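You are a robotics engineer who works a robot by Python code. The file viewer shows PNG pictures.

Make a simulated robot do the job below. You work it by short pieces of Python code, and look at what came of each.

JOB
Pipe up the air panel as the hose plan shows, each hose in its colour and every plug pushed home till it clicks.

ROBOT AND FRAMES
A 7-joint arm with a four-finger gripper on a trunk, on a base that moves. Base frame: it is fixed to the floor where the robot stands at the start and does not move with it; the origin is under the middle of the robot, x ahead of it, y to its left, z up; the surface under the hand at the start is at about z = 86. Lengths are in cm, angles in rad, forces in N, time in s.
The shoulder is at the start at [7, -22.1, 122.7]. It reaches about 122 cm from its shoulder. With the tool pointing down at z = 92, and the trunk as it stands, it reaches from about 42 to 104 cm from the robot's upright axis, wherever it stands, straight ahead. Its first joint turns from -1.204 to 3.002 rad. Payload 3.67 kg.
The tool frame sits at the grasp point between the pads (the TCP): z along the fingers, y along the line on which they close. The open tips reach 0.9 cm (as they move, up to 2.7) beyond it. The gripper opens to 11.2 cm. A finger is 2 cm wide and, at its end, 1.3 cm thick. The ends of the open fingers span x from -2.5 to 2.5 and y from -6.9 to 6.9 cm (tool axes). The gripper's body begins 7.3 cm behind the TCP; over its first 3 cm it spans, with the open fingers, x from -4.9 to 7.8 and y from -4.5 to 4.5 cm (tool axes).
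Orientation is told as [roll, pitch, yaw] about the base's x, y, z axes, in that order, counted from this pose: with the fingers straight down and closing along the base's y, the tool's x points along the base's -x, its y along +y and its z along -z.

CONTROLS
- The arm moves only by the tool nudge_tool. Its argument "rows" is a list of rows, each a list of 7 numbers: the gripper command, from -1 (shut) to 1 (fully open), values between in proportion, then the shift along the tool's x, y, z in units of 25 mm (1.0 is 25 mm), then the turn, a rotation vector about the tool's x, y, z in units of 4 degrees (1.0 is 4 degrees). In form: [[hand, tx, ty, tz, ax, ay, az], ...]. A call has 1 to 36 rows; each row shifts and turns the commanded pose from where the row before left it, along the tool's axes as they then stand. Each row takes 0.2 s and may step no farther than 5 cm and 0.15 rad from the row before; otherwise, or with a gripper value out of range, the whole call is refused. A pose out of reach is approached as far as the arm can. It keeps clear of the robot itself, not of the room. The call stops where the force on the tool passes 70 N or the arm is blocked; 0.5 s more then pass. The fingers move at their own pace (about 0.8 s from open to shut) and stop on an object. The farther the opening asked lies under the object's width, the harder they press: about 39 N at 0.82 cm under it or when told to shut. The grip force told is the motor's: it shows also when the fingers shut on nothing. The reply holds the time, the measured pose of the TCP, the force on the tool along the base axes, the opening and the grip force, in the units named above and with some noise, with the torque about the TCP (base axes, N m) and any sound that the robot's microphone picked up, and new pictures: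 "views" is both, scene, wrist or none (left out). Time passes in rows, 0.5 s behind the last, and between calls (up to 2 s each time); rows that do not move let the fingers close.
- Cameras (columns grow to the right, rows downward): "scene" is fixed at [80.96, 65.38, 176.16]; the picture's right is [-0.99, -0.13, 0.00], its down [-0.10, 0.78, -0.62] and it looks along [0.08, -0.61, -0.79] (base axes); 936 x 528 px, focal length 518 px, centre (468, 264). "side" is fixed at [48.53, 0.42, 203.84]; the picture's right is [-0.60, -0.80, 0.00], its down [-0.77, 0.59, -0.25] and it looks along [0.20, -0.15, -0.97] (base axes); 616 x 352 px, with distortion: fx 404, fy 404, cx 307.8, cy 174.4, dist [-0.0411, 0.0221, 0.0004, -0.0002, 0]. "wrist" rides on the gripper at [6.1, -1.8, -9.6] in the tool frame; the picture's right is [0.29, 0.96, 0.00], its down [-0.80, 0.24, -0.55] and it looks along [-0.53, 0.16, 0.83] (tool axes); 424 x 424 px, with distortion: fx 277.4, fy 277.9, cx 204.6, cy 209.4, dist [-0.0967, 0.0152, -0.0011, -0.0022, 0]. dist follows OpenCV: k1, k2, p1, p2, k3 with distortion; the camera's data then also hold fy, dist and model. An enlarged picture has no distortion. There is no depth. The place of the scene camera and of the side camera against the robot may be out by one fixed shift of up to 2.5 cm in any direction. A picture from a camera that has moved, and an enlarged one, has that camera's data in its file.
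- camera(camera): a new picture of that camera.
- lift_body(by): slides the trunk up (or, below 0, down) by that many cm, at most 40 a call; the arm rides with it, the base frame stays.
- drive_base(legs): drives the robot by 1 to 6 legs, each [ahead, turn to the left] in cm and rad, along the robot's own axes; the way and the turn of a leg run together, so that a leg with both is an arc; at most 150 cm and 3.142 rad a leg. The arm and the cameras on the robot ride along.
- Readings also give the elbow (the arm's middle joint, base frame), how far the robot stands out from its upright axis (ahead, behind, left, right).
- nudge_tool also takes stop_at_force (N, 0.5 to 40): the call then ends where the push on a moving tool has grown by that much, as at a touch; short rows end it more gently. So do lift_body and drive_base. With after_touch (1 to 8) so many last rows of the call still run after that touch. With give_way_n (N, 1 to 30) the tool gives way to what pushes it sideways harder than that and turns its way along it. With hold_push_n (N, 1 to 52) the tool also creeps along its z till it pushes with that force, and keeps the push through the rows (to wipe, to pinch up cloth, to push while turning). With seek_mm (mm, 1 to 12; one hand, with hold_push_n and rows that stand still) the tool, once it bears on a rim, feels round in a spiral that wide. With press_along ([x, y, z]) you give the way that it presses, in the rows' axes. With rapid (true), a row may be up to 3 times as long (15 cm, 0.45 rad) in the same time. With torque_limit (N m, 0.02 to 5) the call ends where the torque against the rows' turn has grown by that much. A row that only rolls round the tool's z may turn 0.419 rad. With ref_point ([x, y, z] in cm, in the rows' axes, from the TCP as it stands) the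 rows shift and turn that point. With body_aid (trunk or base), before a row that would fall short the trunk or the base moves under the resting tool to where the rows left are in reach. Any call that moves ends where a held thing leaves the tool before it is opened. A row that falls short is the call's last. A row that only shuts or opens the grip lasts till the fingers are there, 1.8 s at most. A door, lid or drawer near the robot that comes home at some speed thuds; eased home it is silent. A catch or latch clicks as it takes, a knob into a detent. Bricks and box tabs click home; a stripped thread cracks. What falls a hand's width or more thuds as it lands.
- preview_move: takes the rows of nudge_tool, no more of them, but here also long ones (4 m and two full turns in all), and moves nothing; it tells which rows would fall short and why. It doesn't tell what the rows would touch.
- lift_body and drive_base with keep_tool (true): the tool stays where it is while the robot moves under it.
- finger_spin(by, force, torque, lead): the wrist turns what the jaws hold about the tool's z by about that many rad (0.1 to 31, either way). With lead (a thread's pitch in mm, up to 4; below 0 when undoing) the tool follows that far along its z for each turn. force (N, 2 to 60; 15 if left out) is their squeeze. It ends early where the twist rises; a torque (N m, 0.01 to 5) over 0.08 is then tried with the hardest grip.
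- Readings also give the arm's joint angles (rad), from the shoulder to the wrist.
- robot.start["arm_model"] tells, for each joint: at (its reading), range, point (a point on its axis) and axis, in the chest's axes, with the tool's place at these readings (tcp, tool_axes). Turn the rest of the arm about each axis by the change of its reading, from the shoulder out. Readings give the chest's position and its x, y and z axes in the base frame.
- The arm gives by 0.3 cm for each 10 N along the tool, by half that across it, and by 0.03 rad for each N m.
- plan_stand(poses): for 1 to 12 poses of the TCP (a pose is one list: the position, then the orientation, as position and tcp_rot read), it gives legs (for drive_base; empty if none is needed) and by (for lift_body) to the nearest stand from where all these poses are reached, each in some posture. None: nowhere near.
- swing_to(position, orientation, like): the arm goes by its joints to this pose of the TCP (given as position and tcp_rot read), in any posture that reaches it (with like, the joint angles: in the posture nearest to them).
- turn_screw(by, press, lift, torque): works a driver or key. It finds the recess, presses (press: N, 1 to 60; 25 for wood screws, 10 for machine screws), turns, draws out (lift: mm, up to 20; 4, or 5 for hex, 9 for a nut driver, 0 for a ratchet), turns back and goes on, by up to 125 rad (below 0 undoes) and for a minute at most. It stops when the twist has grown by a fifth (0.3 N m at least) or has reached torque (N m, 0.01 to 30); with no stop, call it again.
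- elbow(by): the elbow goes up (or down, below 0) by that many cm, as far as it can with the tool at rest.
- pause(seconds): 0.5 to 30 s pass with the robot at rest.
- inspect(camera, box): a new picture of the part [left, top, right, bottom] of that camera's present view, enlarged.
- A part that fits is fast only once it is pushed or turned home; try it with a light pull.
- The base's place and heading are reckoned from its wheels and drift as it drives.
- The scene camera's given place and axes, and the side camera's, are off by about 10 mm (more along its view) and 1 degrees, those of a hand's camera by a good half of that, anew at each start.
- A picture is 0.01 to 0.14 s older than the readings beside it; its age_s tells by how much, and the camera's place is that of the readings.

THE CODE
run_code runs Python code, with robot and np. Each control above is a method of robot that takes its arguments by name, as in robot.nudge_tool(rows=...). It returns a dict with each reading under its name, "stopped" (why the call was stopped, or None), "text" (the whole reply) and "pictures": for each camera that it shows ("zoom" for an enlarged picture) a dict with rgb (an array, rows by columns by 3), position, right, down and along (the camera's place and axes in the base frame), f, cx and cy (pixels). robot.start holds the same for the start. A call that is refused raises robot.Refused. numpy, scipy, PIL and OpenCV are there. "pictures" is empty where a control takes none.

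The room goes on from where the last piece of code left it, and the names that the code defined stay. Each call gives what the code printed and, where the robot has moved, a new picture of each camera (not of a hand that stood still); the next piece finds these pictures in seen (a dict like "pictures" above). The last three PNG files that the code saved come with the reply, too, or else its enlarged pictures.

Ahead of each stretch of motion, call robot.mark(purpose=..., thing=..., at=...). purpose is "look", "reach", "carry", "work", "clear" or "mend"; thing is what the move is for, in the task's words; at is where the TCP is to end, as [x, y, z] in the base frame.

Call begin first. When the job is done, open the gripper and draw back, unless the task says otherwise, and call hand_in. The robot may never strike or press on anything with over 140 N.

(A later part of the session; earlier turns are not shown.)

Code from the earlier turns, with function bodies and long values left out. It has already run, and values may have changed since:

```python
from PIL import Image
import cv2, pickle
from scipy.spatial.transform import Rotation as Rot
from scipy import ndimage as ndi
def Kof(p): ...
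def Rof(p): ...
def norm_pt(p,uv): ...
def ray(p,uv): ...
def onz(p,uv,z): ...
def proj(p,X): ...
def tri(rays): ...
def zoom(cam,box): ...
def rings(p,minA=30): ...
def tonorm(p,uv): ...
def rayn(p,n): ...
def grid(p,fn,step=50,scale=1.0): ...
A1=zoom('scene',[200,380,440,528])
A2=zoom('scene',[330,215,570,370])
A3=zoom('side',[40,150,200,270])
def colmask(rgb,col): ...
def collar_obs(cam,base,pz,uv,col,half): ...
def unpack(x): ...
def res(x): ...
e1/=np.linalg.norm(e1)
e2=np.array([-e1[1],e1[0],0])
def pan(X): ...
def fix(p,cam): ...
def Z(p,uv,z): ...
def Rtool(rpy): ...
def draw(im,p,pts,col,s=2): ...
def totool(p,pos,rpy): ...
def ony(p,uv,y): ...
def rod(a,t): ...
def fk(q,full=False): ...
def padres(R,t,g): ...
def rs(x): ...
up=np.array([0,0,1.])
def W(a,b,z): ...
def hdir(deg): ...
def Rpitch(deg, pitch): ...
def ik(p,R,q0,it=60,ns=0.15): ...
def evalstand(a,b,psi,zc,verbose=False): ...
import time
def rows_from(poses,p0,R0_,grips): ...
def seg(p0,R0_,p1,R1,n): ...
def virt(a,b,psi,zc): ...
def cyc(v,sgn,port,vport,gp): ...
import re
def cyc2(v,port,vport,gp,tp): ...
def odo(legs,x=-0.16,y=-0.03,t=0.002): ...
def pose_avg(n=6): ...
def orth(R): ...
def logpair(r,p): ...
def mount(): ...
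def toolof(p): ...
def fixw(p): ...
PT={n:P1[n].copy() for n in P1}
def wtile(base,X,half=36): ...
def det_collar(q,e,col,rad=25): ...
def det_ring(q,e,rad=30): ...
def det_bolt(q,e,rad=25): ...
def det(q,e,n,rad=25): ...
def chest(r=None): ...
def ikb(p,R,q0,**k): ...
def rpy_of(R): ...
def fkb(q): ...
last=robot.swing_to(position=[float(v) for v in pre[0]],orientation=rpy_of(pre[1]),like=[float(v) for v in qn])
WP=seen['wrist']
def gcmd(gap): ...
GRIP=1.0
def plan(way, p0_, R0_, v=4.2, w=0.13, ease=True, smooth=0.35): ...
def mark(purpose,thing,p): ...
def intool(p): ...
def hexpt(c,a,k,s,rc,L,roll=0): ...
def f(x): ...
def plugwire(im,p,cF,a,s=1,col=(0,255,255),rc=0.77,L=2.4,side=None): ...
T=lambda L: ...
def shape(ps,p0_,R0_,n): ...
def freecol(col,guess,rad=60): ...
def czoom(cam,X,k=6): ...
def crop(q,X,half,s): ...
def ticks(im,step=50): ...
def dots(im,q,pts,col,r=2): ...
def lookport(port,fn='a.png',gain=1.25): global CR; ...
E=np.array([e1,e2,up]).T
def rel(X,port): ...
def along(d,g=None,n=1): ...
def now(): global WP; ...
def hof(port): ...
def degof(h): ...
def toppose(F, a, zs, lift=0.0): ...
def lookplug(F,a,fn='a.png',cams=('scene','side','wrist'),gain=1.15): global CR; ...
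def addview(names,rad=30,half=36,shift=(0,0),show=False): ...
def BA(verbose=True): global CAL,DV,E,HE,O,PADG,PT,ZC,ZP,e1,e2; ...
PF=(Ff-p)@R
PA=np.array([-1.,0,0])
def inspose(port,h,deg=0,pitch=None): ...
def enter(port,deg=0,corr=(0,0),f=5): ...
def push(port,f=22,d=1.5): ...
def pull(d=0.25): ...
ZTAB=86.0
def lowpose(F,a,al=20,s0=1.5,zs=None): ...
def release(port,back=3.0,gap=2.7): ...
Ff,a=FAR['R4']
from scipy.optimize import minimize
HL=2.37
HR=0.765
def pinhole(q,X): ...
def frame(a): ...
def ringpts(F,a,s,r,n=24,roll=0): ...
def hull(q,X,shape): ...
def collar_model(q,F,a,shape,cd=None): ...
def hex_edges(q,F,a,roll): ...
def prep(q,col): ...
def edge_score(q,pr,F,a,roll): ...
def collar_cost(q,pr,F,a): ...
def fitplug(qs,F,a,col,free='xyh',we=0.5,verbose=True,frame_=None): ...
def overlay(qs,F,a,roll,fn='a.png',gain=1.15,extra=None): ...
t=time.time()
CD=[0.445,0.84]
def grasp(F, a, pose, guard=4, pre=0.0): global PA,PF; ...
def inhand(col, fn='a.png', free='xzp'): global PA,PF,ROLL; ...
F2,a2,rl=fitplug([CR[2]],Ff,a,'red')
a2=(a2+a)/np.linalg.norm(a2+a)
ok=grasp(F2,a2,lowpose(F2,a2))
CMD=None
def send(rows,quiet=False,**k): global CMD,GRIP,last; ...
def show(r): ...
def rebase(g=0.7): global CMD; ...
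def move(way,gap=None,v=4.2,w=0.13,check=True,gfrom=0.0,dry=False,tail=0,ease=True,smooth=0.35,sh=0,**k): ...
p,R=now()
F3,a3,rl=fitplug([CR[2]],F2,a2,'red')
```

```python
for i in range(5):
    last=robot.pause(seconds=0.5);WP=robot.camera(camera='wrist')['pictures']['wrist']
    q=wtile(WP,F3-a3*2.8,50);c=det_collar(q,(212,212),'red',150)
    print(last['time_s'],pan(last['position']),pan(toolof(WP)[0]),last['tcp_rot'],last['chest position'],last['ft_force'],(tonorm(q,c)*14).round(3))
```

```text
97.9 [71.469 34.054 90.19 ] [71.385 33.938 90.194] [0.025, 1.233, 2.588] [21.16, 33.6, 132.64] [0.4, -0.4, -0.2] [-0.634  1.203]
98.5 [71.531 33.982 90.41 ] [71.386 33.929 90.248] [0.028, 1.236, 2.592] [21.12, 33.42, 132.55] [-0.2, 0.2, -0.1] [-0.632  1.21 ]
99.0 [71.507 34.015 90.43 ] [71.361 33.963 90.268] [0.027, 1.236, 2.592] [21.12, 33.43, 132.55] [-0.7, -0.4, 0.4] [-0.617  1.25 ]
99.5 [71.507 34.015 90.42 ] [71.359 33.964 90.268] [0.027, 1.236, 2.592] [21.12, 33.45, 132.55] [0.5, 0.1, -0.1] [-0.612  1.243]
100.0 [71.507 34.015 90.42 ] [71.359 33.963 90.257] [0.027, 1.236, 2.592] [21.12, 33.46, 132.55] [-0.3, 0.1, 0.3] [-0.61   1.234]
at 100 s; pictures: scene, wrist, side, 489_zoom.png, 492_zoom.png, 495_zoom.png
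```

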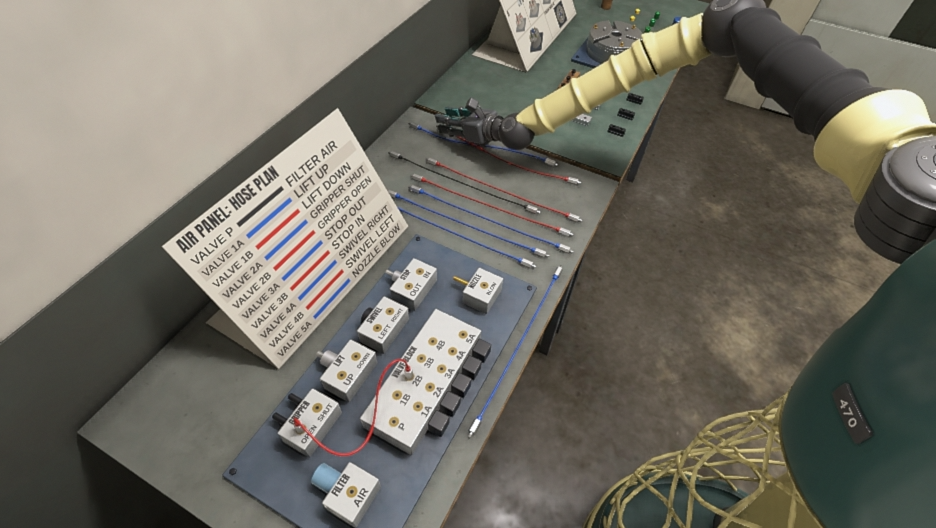

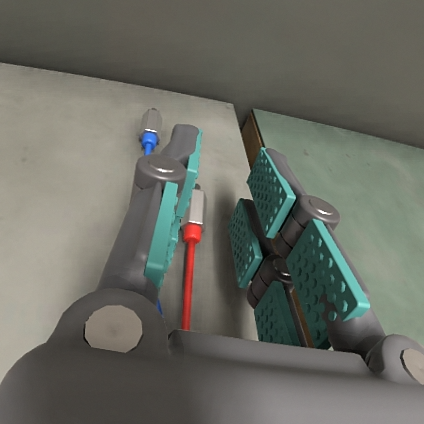

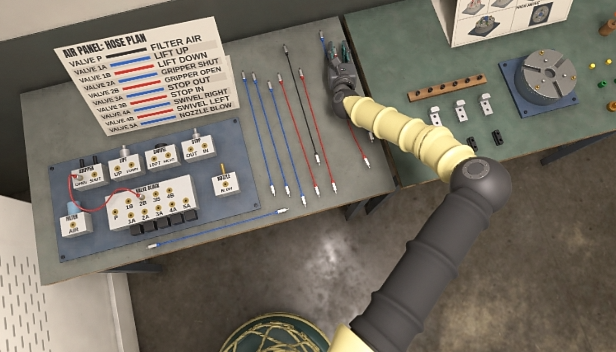

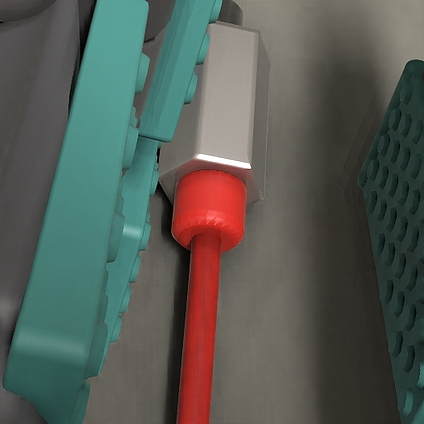

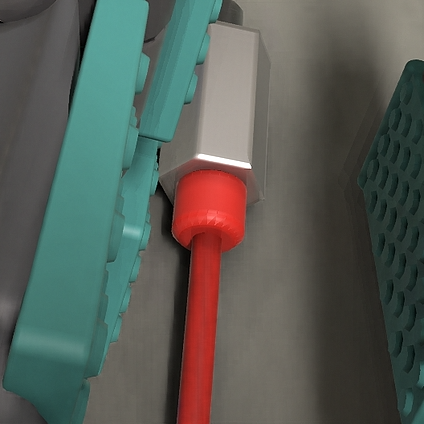

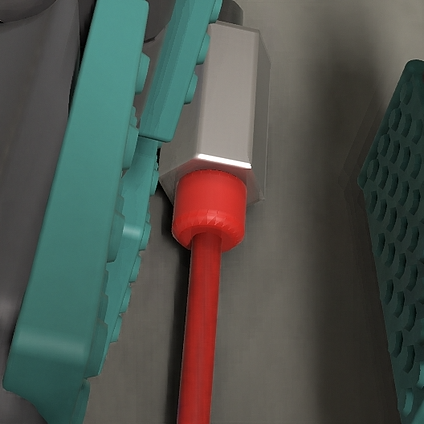

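```python
print(last['text'])
Image.fromarray(zoom('scene',[560,280,936,528])['rgb']).save('a.png')
Image.fromarray(zoom('side',[180,270,400,352])['rgb']).save('b.png')
```

```text
time_s: 100.0
position: [97.2, -50.46, 90.42]
tcp_rot: [0.027, 1.236, 2.592]
ft_force: [-0.3, 0.1, 0.3]
mean force: [-0.11, -0.19, -0.33]
wrist_torque: [-0.02, 0.04, 0.01]
finger_gap: 2.9
gripper_force: 0.0
joint angles: [1.328, 1.489, 1.143, 1.475, -0.314, 0.665, 2.225]
elbow: [41.77, -35.3, 129.07]
trunk travel left (down, up): [-77.1, 6.9]
robot x, y, heading: [20.68, 36.9, 0.093]
stands out: [72.4, 28.0, 30.1, 98.3]
chest position: [21.12, 33.46, 132.55]
chest axes: [[0.9957, 0.0924, -0.0002], [-0.0923, 0.9954, 0.0273], [0.0027, -0.0272, 0.9996]]
at 100 s; pictures: a.png, b.png
```

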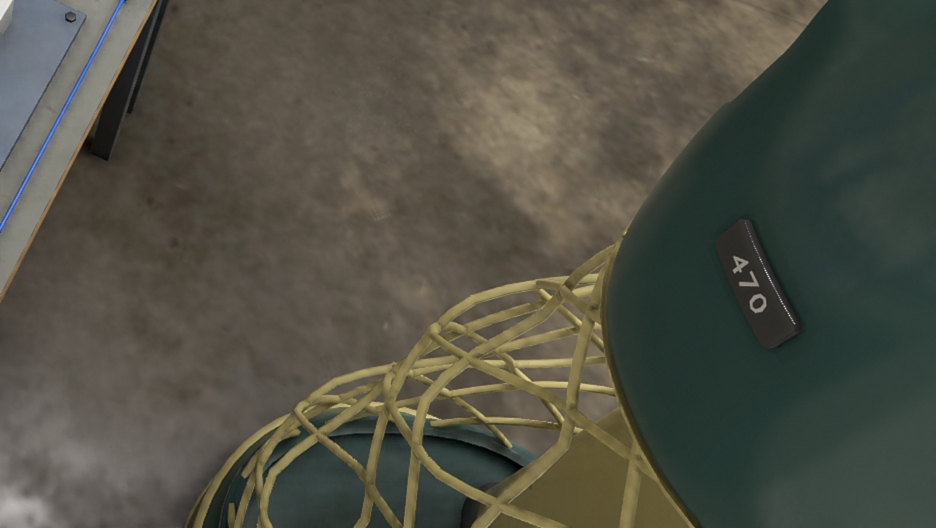

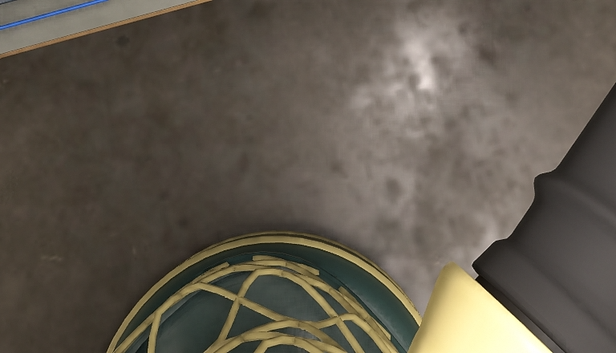

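```python
def show(r):
    p,R=now();z=R[:,2]
    ex={k:v for k,v in r.items() if k not in ('pictures','text','stopped','time_s','position','tcp_rot','ft_force','wrist_torque','finger_gap','gripper_force','joint angles','elbow','trunk travel left (down, up)','robot x, y, heading','stands out','chest position','chest axes') and not k.startswith('joints allow') and not k.startswith('stopped')}
    print('t',r['time_s'],(r['stopped'] or '')[:45],'| pan',pan(p).round(2),'pitch %.1f'%np.degrees(np.arctan2(-z[2],R[2,0])),'meas-cmd',((p-CMD[0])@E).round(2),(np.degrees(Rot.from_matrix(R@CMD[1].T).as_rotvec())@E).round(1),'| F',r['ft_force'],'gap',r['finger_gap'],'q',np.round(r['joint angles'],1),'el',pan(r['elbow']).round(0),'lean',r['chest axes'][2][:2],ex)
rebase(1.0)
lookplug(F3,a3);F3,a3,rl=fitplug([CR[2]],F3,a3,'red');print(pan(F3),degof(a3))
def grasp(F,a,pose,guard=4,pre=None,tol=0.2):
    # F, a and pose are measured from the last wrist picture; go relative to that picture's pose
    global PF,PA
    pa,Ra=now();pc,Rc=toolof(WP);pg,Rg=pose;d=pc-pa;d[2]=0
    way=[(pg-d,Rg)] if pre is None else [(pg-d+pre,Rg),(pg-d,Rg)]
    r=move(way,v=1.5,stop_at_force=guard)
    if r is None: return False
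    if r['stopped']: print('TOUCH before the grasp');return False
    p,R=now();er=p-(pg-d)
    if abs(er[2])>tol or np.linalg.norm(er)>0.35: print('OFF by',er@E);return False
    shut();PF=(F-pg)@Rg;PF[1]=0;PA=a@Rg;PA[1]=0;PA/=np.linalg.norm(PA);return 1.2<last['finger_gap']<1.7
def shut(): send(along([0,0,0],g=gcmd(1.9))+along([0,0,0],g=-1,n=2))
ok=grasp(F3,a3,lowpose(F3,a3));print(ok,PF,PA)
q=inhand('red');pc,Rc=toolof(WP);overlay([q],pc+Rc@PF,Rc@PA,0)
```

```text
fit: shift [-0.07 -0.04  0.    0.05  0.  ] roll -1 collar [0.17] edges [0.66]
[71.46  37.566 86.734] -7.59987486735572
t 101.2 stopped in row 1: the force on the tool chang | pan [71.1  34.44 89.49] pitch 20.0 meas-cmd [0. 0. 0.] [-0.   0.  -0.6] | F [-0.4, -0.2, 0.2] gap 2.9 q [ 1.3  1.5  1.1  1.4 -0.4  0.6  2.3] el [ 78. -23. 129.] lean [0.0025, -0.0249] {}
TOUCH before the grasp
False [-1.391  0.     3.813] [0.342 0.    0.94 ]
at 101 s; pictures: scene, wrist, side, a.png
```

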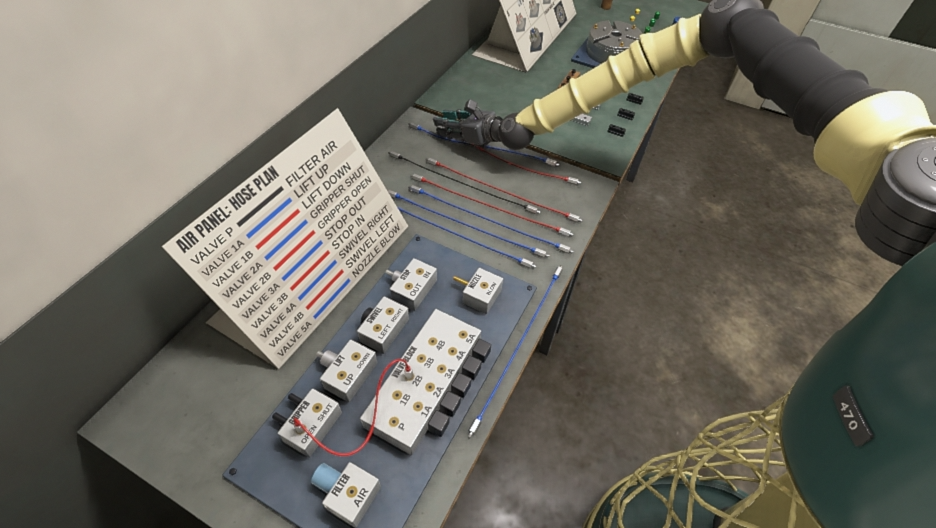

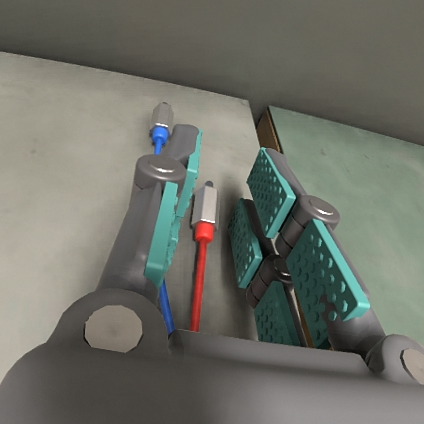

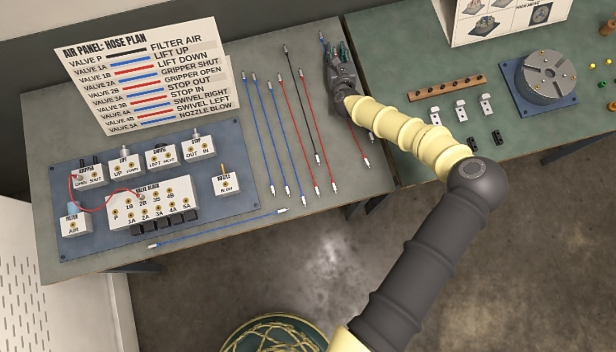

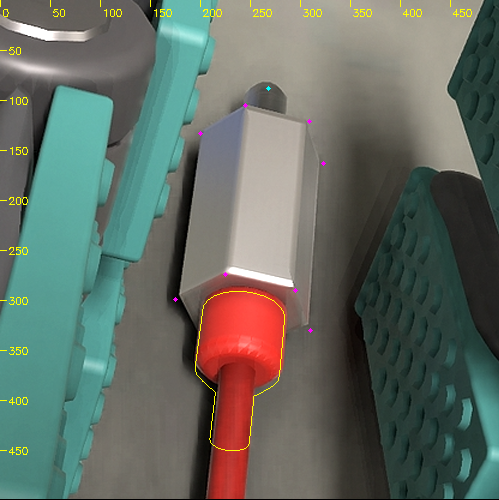

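```python
shut()
def inhand(col,free='xzp',fn='a.png',upd=True):
    # plug pose in the tool frame from the wrist picture, with y = 0
    global PF,PA,ROLL
    now();pc,Rc=toolof(WP);X=pc+Rc@(PF-PA*1.5)
    q=crop(fixw(wtile(WP,X,52)),X,208,1.2)
    overlay([q],pc+Rc@PF,Rc@PA,0,fn);return q
q=inhand('red')
```

```text
t 102.2  | pan [71.07 34.39 89.47] pitch 20.1 meas-cmd [-0.03 -0.05 -0.02] [-0.2 -0.4 -0.5] | F [-0.3, 0.1, 0.1] gap 1.55 q [ 1.3  1.5  1.1  1.4 -0.4  0.6  2.3] el [ 78. -23. 129.] lean [0.0026, -0.0266] {'mean force': [-0.05, 0.18, 0.03]}
at 102 s; pictures: scene, wrist, side, a.png
```

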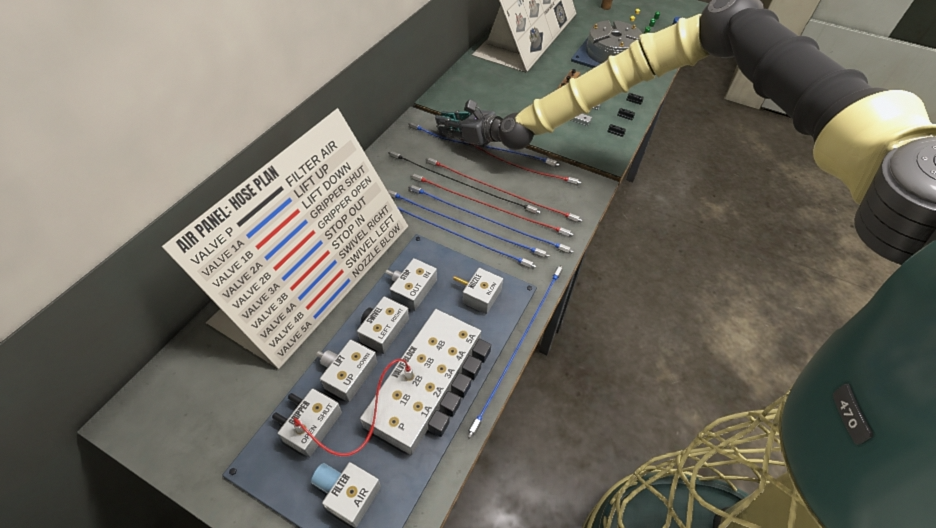

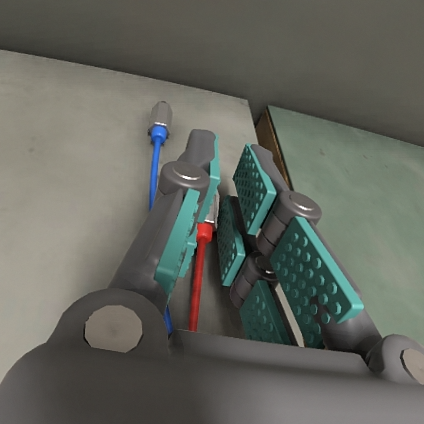

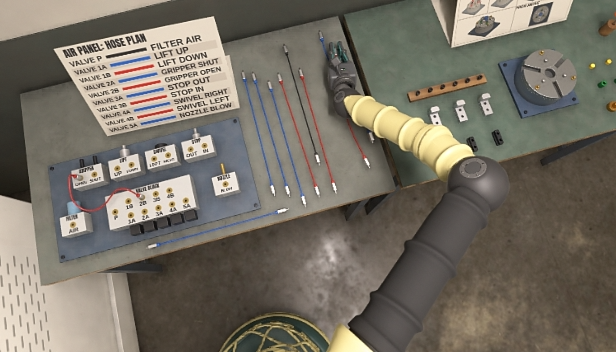

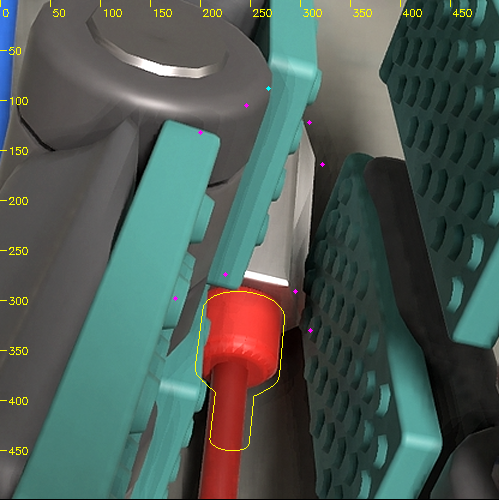

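```python
PF=np.array([-1.31,0,3.77])+0.2*np.array([0.342,0,0.94]);PA=np.array([np.sin(np.radians(20.3)),0,np.cos(np.radians(20.3))])
p,R=CMD;mark('carry','red hose to LIFT DOWN',inspose('LIFT_DOWN',0)[0])
move([(p+3*up-0.3*e2,R),(W(70.5,28,104),Rpitch(-5,35)),(W(69.5,15,117),Rpitch(-2,52)),(W(68.5,6.5,123),Rpitch(0,62)),(W(66,5,130),Rpitch(0,65))],v=3.4,sh=6)
```

```text
t 107.5  | pan [ 65.97   5.09 129.96] pitch 65.0 meas-cmd [-0.03  0.09 -0.04] [-0.   0.  -0.6] | F [-0.3, -0.4, -0.5] gap 1.55 q [1.5 2.  2.  2.  1.5 1.5 0.5] el [ 87. -45. 135.] lean [0.0003, -0.0027] {}
at 108 s; pictures: scene, wrist, side
```

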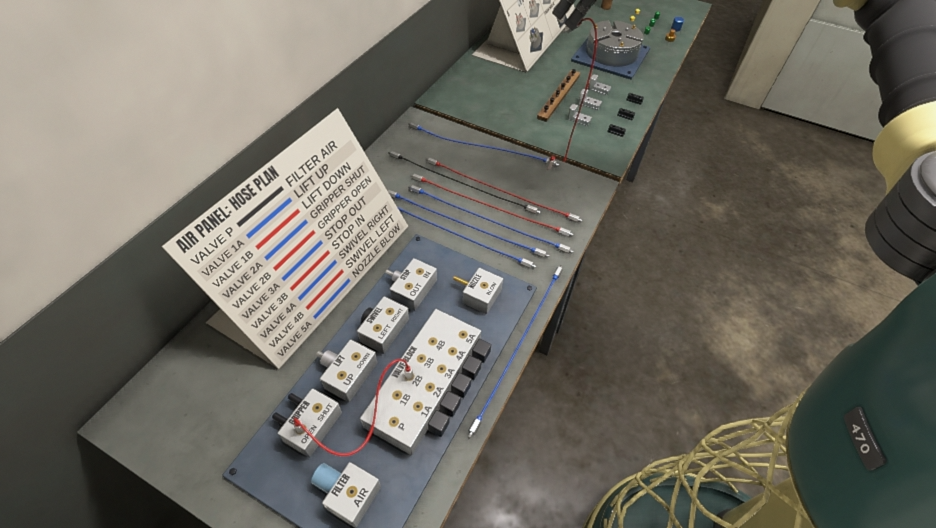

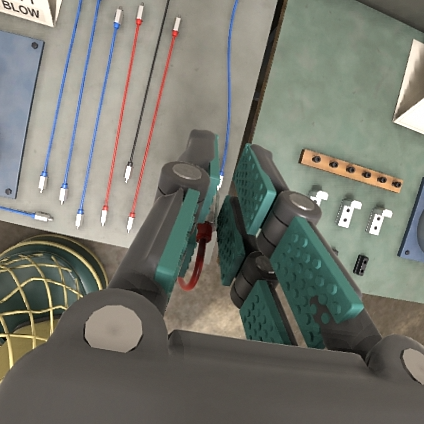

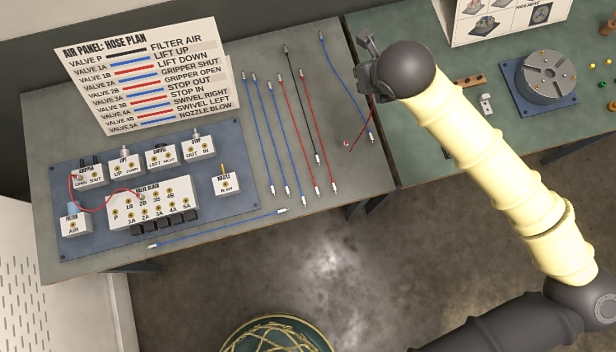

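```python
rebase(0.8)
w2=[(W(-14,-2.0,122.6),Rpitch(0,68)),(W(-9.5,3.5,120),Rpitch(0,76)),(W(-4.5,9.5,113.5),Rpitch(0,90)),(W(0,14.5,106),Rpitch(0,103)),inspose('LIFT_DOWN',3.0)]
w1=[(W(30,0,130),Rpitch(0,65)),(W(-14,-2,128),Rpitch(0,66))]
move(w1+w2,v=4.9,dry=True,ease=False)
move(w1,v=4.2,sh=6)
for i in range(5):
    r_=freecol('red',W(-14,-9,95),200);print(None if r_ is None else (pan(r_[0]),np.round(r_[1],2)))
```

```text
PREVIEW 26 every row is in reach
t 115.9  | pan [-14.26  -1.75 127.79] pitch 65.9 meas-cmd [-0.26  0.25 -0.21] [ 0.1 -0.1 -0.1] | F [0.7, 0.6, -0.6] gap 1.55 q [1.8 0.5 1.5 1.8 1.4 1.7 1.8] el [ 33.  -3. 145.] lean [0.0002, -0.0003] {}
(array([-15.217, -11.703,  95.594]), array([1.8, 1.8]))
(array([-14.182,  -9.227,  92.664]), array([2.51, 2.51]))
(array([-12.823,  -3.793,  94.313]), array([0.3, 0.3]))
(array([-14.243,  -9.166,  96.556]), array([2.38, 2.38]))
(array([-12.901, -10.679,  98.691]), array([1.81, 1.81]))
at 118 s; pictures: scene, wrist, side, 535_zoom.png, 536_zoom.png, 537_zoom.png
```

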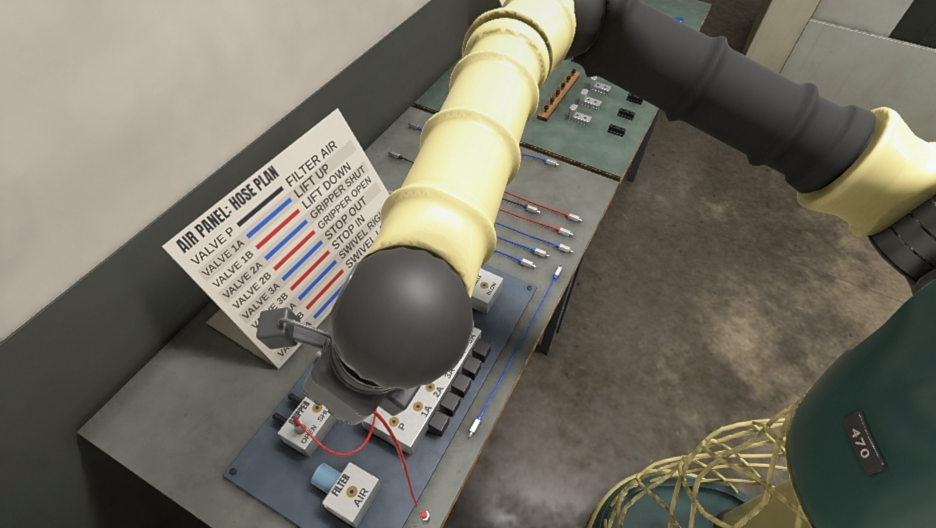

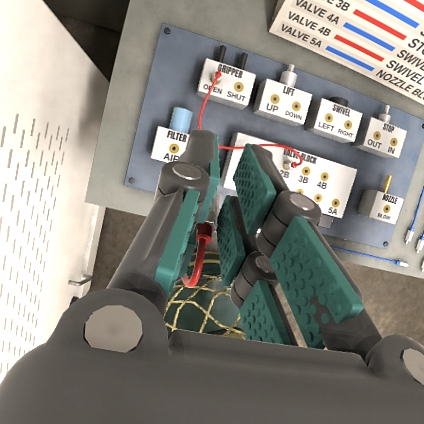

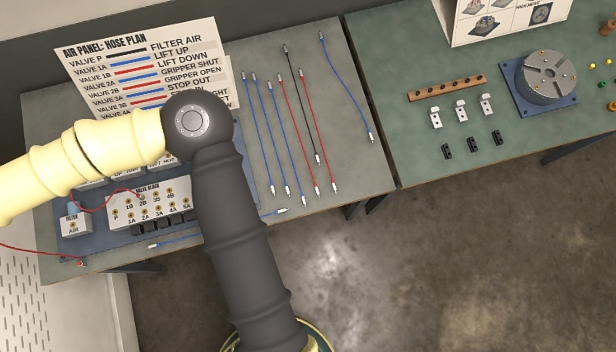

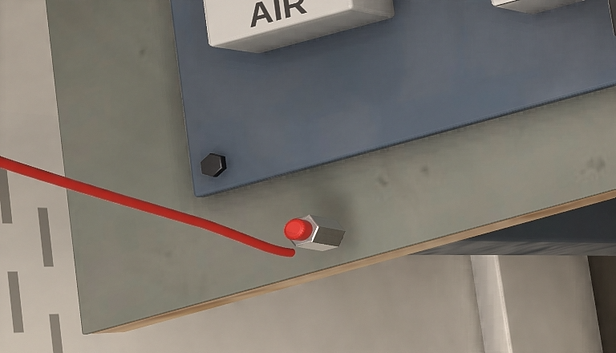

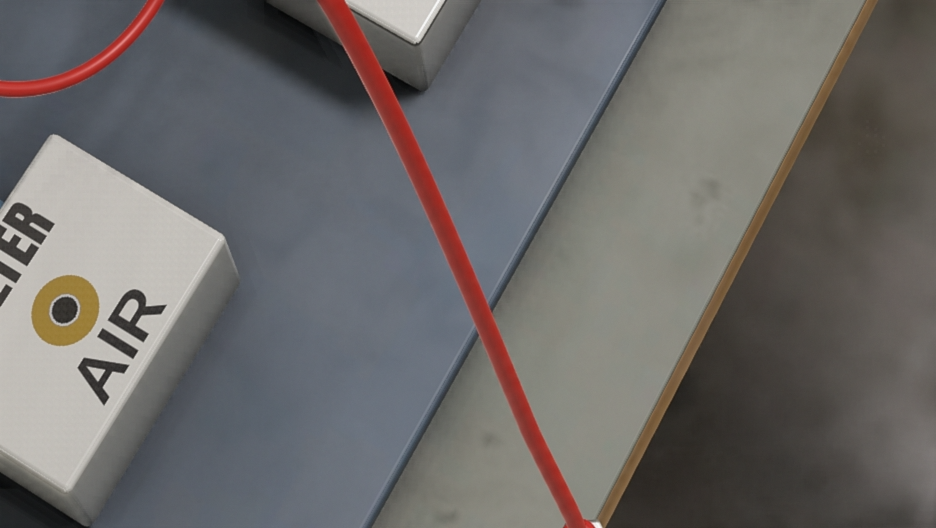

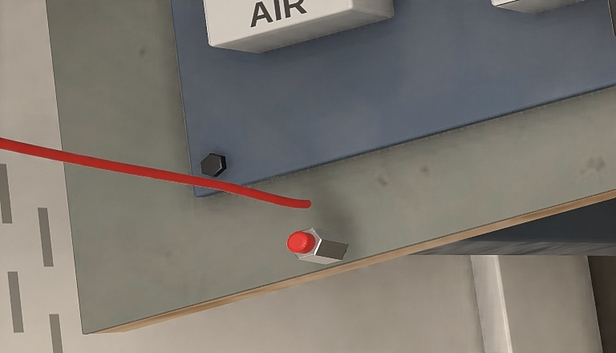

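```python
def sendposes(ps,g=None,check=True,**k):
    rows=rows_from(ps,*CMD,[GRIP if g is None else g]*len(ps))
    if len(rows)>36: print('too many rows',len(rows));return None
    t=robot.preview_move(rows=rows)['text'] if check else 'every'
    if not t.startswith('every'): print('PREVIEW',t);return None
    return send(rows,**k)
def land(P_,pit,zt,way,n=10):
    R_=Rpitch(0,pit);A_=W(P_[0],P_[1],zt+1.1);B_=W(P_[0],P_[1],zt-1.1)
    ps=seg(*CMD,A_,R_,4)+seg(A_,R_,B_,R_,n)+plan(way,B_,R_,2.8,0.085,True,0.5)
    return sendposes(ps)
w2=[(W(-9.5,4,119.5),Rpitch(0,76)),(W(-4.5,10,113.5),Rpitch(0,90)),(W(0,14.5,106),Rpitch(0,103)),inspose('LIFT_DOWN',3.0)]
land((-13.8,-1.2),67,122.9,w2)
lookport('LIFT_DOWN')
```

```text
t 126.6  | pan [ 2.48 17.4  97.05] pitch 110.1 meas-cmd [-0.13  0.16 -0.19] [ 0.2  0.  -0.1] | F [0.6, -0.5, 0.3] gap 1.55 q [1.4 0.7 1.5 1.2 1.8 1.6 1. ] el [ 41.  -2. 126.] lean [0.0002, -0.0006] {}
face-port [-0.131  0.171  2.796] axis [-0.001  0.004 -1.   ]
at 127 s; pictures: scene, wrist, side, a.png
```

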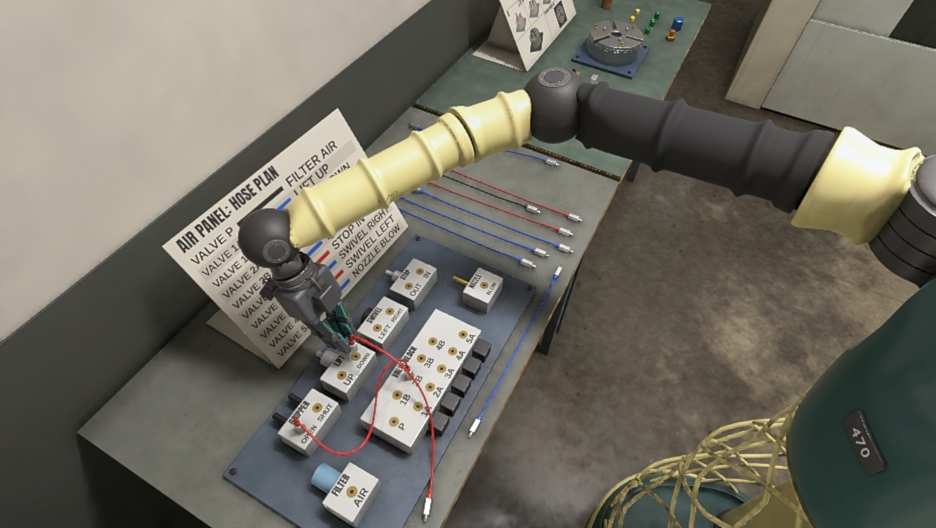

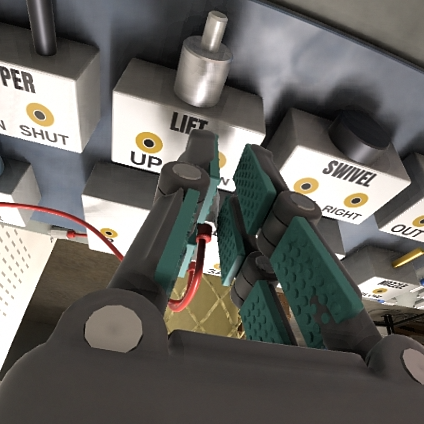

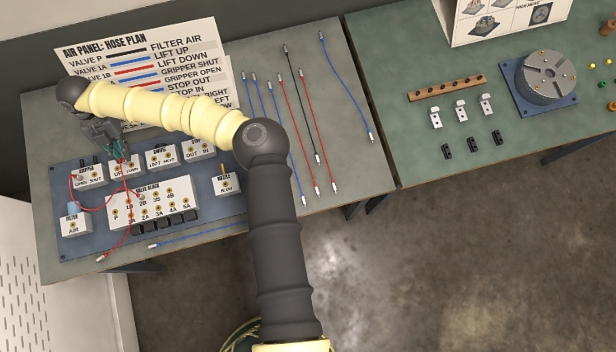

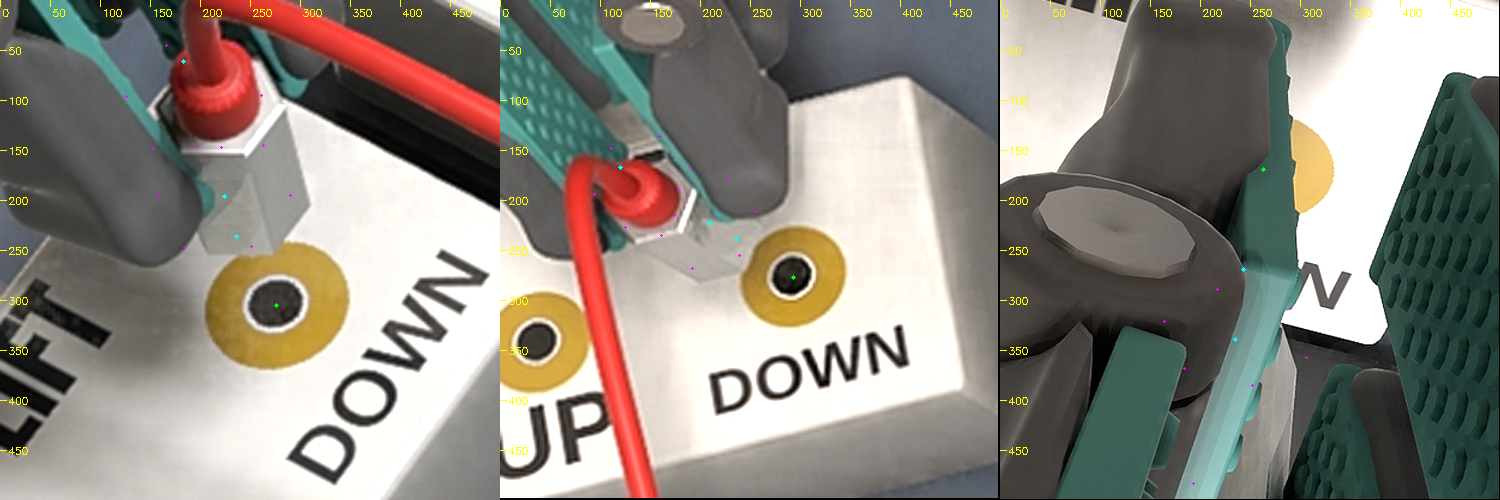

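```python
def aim(port,col,cams=(0,1),free='xyzhp',fn='a.png'):
    # actual pose of the held plug relative to the port, from the fixed cameras
    p,R=CMD;F=p+R@PF;a=R@PA;X=F-a*1.3
    qs=[crop(czoom('scene',X),X,100,2.5),crop(czoom('side',X),X,83,3)];qs=[qs[i] for i in cams]
    F_,a_,rl=fitplug(qs,F,a,col,free=free,we=0.8)
    overlay(qs,F_,a_,rl,fn,extra=[PT[port]])
    print('face-port',((F_-PT[port])@E).round(2),'tip',((F_+a_*.97-PT[port])@E).round(2),'tilt deg',np.degrees((a_@E)[:2]).round(1),'vs cmd',((F_-F)@E).round(2))
    return F_,a_
F_,a_=aim('LIFT_DOWN','red')
```

```text
fit: shift [ 0.21 -0.11 -0.08  0.14 -0.19] roll -0 collar [0.56, 0.55] edges [0.74, 0.69]
face-port [-0.07 -0.13  2.79] tip [-0.06 -0.15  1.82] tilt deg [ 0.8 -1.1] vs cmd [-0.07 -0.13 -0.21]
at 127 s; pictures: a.png
```

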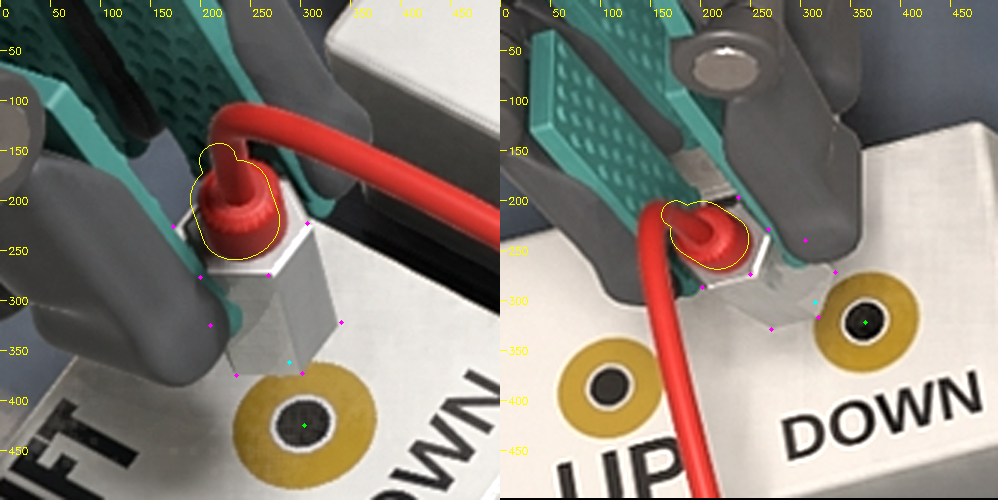

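```python
def plugin(port,label,F_,a_,extra=(0,0),fmax=22):
    # F_ = measured hex face of the held plug; steps are relative to the present command
    p,R=CMD;m0=now()[0];tip=F_+a_*0.6;d=(PT[port]-tip)+extra[0]*e1+extra[1]*e2;d[2]=0;h0=F_[2]-PT[port][2]
    mark('work','plug into '+label,p+d-h0*up)
    A_=p+d-(h0-1.35)*up;B_=p+d-(h0+0.2)*up
    send(rows_from(seg(p,R,A_,R,2)+seg(A_,R,B_,R,8),p,R,[-1]*10),stop_at_force=5)
    h=h0+now()[0][2]-m0[2];print('h at first touch %.2f'%h)
    if h>0.9: return False
    return home(h0-m0[2],fmax)
def home(hz=0,fmax=22,d=1.8):
    dn=CMD[1].T@(-up);heard='heard' in last and 'snap' in last['heard']
    r=send(along(dn*d,n=int(round(d/0.15))),stop_at_force=fmax);print('h %.2f'%(hz+now()[0][2]))
    heard|='heard' in r and 'snap' in r['heard']
    if not heard: print('NO SNAP');return False
    f=max(r['ft_force'][2],0)
    r=send(along(-dn*(0.28+f*0.04),n=2)+along([0,0,0],n=3));print('pull',r['mean force'],'h %.2f'%(hz+now()[0][2]))
    return r['mean force'][2]<-2.5
print(plugin('LIFT_DOWN','LIFT DOWN',F_,a_,extra=(0,0.03)))
Ff=W(-12,-10,ZC);q=czoom('scene',Ff);q2=czoom('side',Ff)
CR=[crop(q,Ff,125,2),crop(q2,Ff,100,2.5)];ims=[c['rgb'].copy() for c in CR];[ticks(i) for i in ims];Image.fromarray(np.hstack(ims)).save('a.png')
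```

```text
t 129.0 stopped in row 8: the force on the tool chang | pan [ 2.53 17.58 94.95] pitch 110.6 meas-cmd [0. 0. 0.] [-0.1 -0.2 -0. ] | F [-0.6, -1.4, 1.5] gap 1.55 q [1.4 0.6 1.5 1.2 1.8 1.6 1. ] el [ 41.  -2. 125.] lean [0.0002, -0.0007] {}
h at first touch 0.69
t 131.7  | pan [ 2.48 17.59 94.18] pitch 111.3 meas-cmd [-0.04  0.01  1.03] [-0.9  0.1  0.1] | F [-3.0, -3.6, 19.4] gap 1.55 q [1.4 0.6 1.5 1.2 1.8 1.6 1. ] el [ 40.  -2. 124.] lean [-0.0014, -0.0004] {'heard': 'snap'}
h -0.08
t 132.8  | pan [ 2.5  17.48 94.2 ] pitch 110.6 meas-cmd [-0.03 -0.1  -0.01] [-0.2 -0.1  0. ] | F [-1.7, -2.9, -1.6] gap 1.55 q [1.4 0.6 1.5 1.2 1.8 1.6 1. ] el [ 41.  -2. 125.] lean [0.0004, -0.0007] {'mean force': [-0.88, -2.22, -0.58]}
pull [-0.88, -2.22, -0.58] h -0.06
False
at 133 s; pictures: scene, wrist, side, a.png
```

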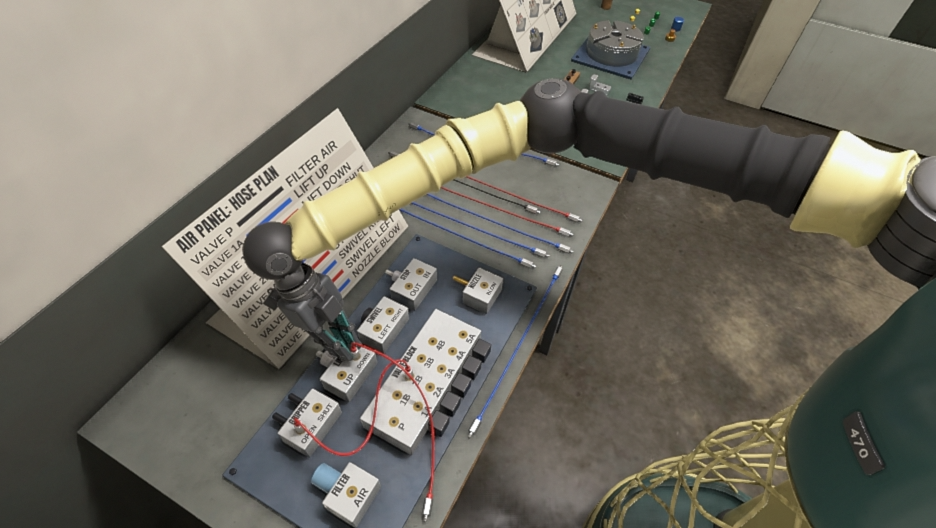

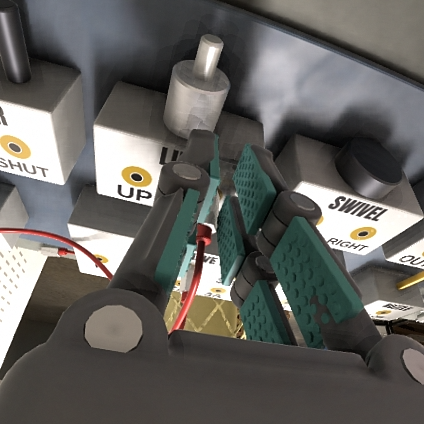

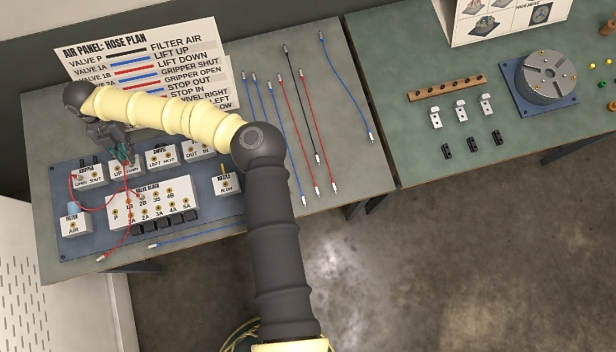

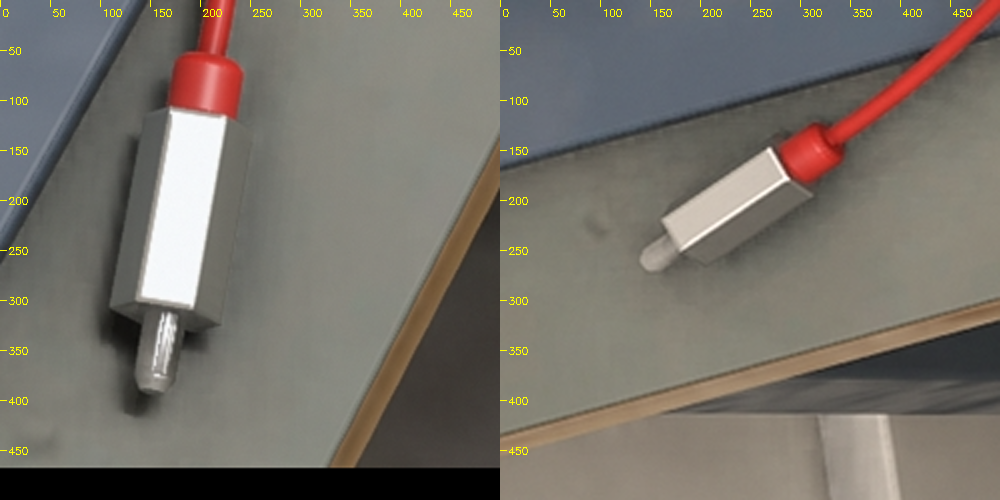

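```python
def home(hz=0,fmax=22,d=1.8):
    dn=CMD[1].T@(-up);heard='heard' in last and 'snap' in last['heard']
    r=send(along(dn*d,n=int(round(d/0.15))),stop_at_force=fmax);print('h %.2f'%(hz+now()[0][2]))
    heard|='heard' in r and 'snap' in r['heard']
    if not heard: print('NO SNAP');return False
    f=max(r['ft_force'][2],0)
    r=send(along(-dn*(0.3+f*0.053),n=2)+along([0,0,0],n=3));print('pull',r['mean force'],'h %.2f'%(hz+now()[0][2]))
    return r['mean force'][2]<-2.5
print(pull(0.27))
def pick2(tip_s,tip_d,col_s,col_d,col):
    T_,e_=tri([ray(CR[0],tip_s),ray(CR[1],tip_d)]);C_,e2_=tri([ray(CR[0],col_s),ray(CR[1],col_d)]);a=(T_-C_)/np.linalg.norm(T_-C_)
    print('len',np.linalg.norm(T_-C_).round(2),np.round(e_+e2_,2))
    F_,a_,rl=fitplug(CR[:2],C_+a*2.8,a,col,free='xyzhp',we=0.8);overlay(CR[:2],F_,a_,rl)
    print(pan(F_),'pin heading %.1f'%degof(a_),'dip %.1f'%np.degrees(np.arcsin(-a_[2])));return F_,a_
Ff,a=pick2((153,390),(145,266),(207,85),(312,153),'red')
```

```text
t 133.7  | pan [ 2.48 17.49 94.24] pitch 110.3 meas-cmd [-0.05 -0.09 -0.24] [ 0.2 -0.1 -0.1] | F [-1.9, -1.2, -8.7] gap 1.55 q [1.4 0.6 1.5 1.2 1.8 1.6 1. ] el [ 41.  -2. 125.] lean [0.0009, -0.0008] {'mean force': [-1.12, -1.11, -7.83]}
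-7.83
len 3.75 [0.01 0.01 0.01 0.01]
fit: shift [ 0.02  0.04 -0.07 -0.04  0.03] roll -2 collar [0.05, 0.12] edges [0.95, 0.9]
[-13.177  -9.395  86.608] pin heading 110.2 dip 1.7
at 134 s; pictures: scene, wrist, side, a.png
```

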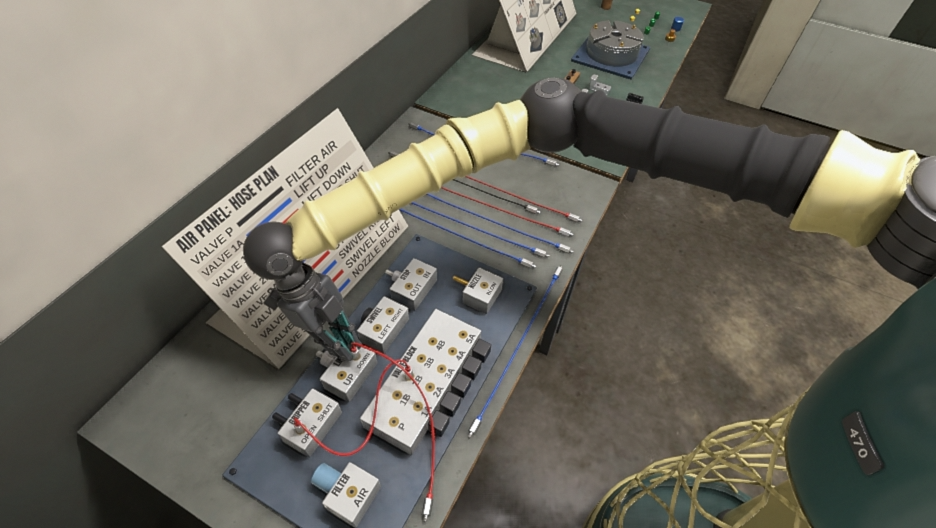

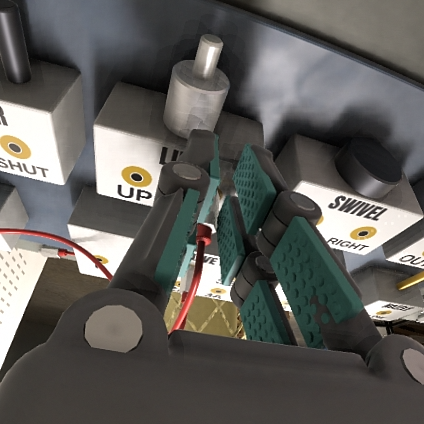

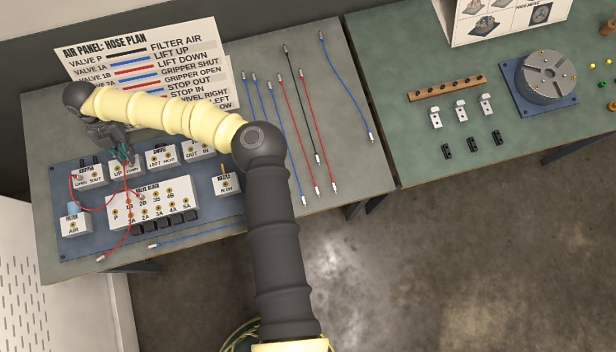

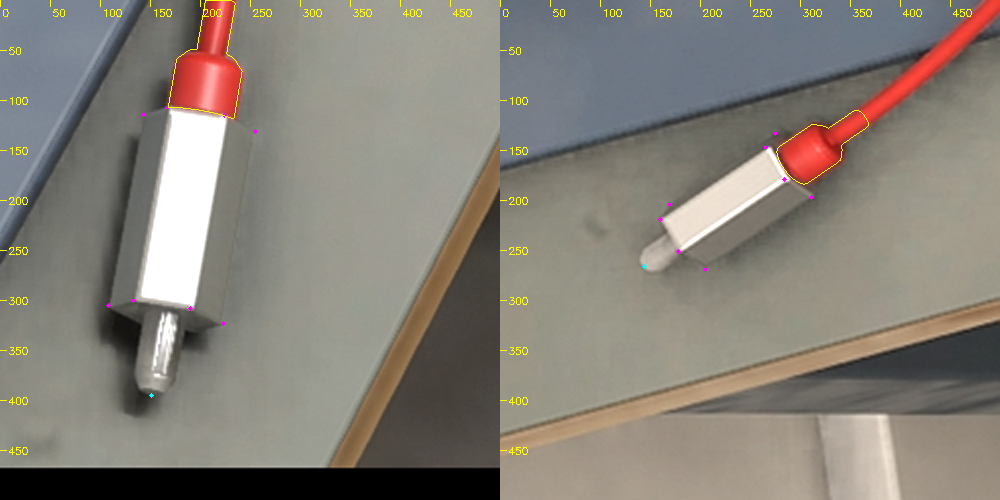

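```python
a1=fix(A1,'scene');a2_=fix(A2,'scene');a3_=fix(A3,'side')
for nm,r1,r2 in (('valve foot',ray(a1,(796,267)),ray(a3_,np.array((437,357))/1.5)),('gripper foot',ray(a1,(430,276)),ray(a3_,np.array((293,181))/1.5)),('panel corner',ray(a1,(119,342)),ray(a3_,np.array((143,71))/1.5))):
    X,e=tri([r1,r2]);print(nm,pan(X),np.round(e,2))
print(pan(PT['bBL']),pan(PT['bFR']))
for z in (86.0,86.4,86.6):
    print(z,'panel edge scene',pan(onz(CR[0],(0,245),z)),pan(onz(CR[0],(130,0),z)),'side',pan(onz(CR[1],(0,166),z)),pan(onz(CR[1],(300,88),z)))
print('table edge',pan(onz(CR[0],(330,460),86)),pan(onz(CR[1],(100,410),86)))
q=czoom('scene',W(-8,-7,87));Image.fromarray(q['rgb']).save('a.png')
```

```text
valve foot [-6.643 -2.688 88.04 ] [0.09 0.09]
gripper foot [-14.909  12.27   86.635] [0.02 0.02]
panel corner [-24.026  22.894  86.382] [0.01 0.01]
[-22.69   21.684  86.987] [34.766 -5.77  87.018]
86.0 panel edge scene [-13.407  -6.943  86.   ] [-9.939 -6.854 86.   ] side [-16.838  -6.951  86.   ] [-10.91   -7.012  86.   ]
86.4 panel edge scene [-13.47   -7.009  86.4  ] [-10.018  -6.92   86.4  ] side [-16.633  -7.026  86.4  ] [-10.725  -7.086  86.4  ]
86.6 panel edge scene [-13.502  -7.042  86.6  ] [-10.057  -6.953  86.6  ] side [-16.531  -7.063  86.6  ] [-10.632  -7.124  86.6  ]
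table edge [-13.551 -12.103  86.   ] [-15.592 -12.15   86.   ]
at 134 s; pictures: a.png
```

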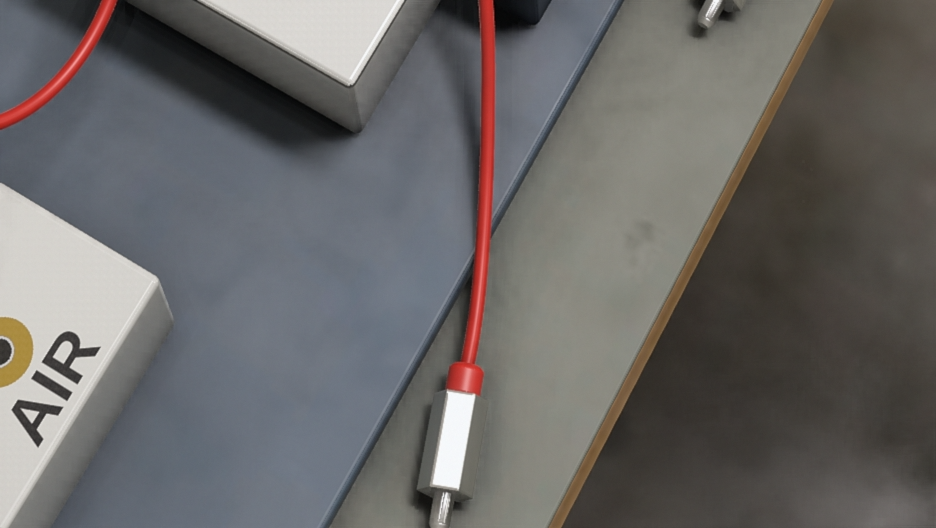

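```python
aS=-hdir(-89);FS=W(-13.3,-9.85,86.66)
pg,Rg=toppose(FS,aS,ZTAB)
release('LIFT DOWN');rebase(0.5)
p,R=CMD;mark('reach','red hose, free plug',pg)
way=[(p-R[:,2]*5+1*up,R),(W(-2,9,108),Rpitch(-25,102)),(W(-9,-6,101),Rpitch(-75,92)),(pg+1.3*e2+4*up,Rg)]
move(way+[(pg,Rg)],dry=True)
move(way,gap=4.6)
lookplug(Ff,a)
```

```text
t 134.6  | pan [ 2.44 17.5  94.32] pitch 110.3 meas-cmd [-0.09 -0.08  0.05] [ 0.2 -0.1 -0.1] | F [-0.1, 0.2, 0.6] gap 2.65 q [1.4 0.6 1.5 1.2 1.8 1.6 1. ] el [ 41.  -2. 125.] lean [0.0004, -0.0008] {'mean force': [-0.14, 0.22, -0.15]}
PREVIEW 17 every row is in reach
t 139.8  | pan [-10.33  -8.53  92.82] pitch 90.2 meas-cmd [-0.23 -0.04  0.08] [-0.3  0.2  0.1] | F [-1.1, -0.1, -0.2] gap 4.58 q [ 2.2 -0.1  0.3  1.8  2.5  0.4  2.9] el [ 10. -16. 158.] lean [0.0, -0.0001] {}
at 140 s; pictures: scene, wrist, side, a.png
```

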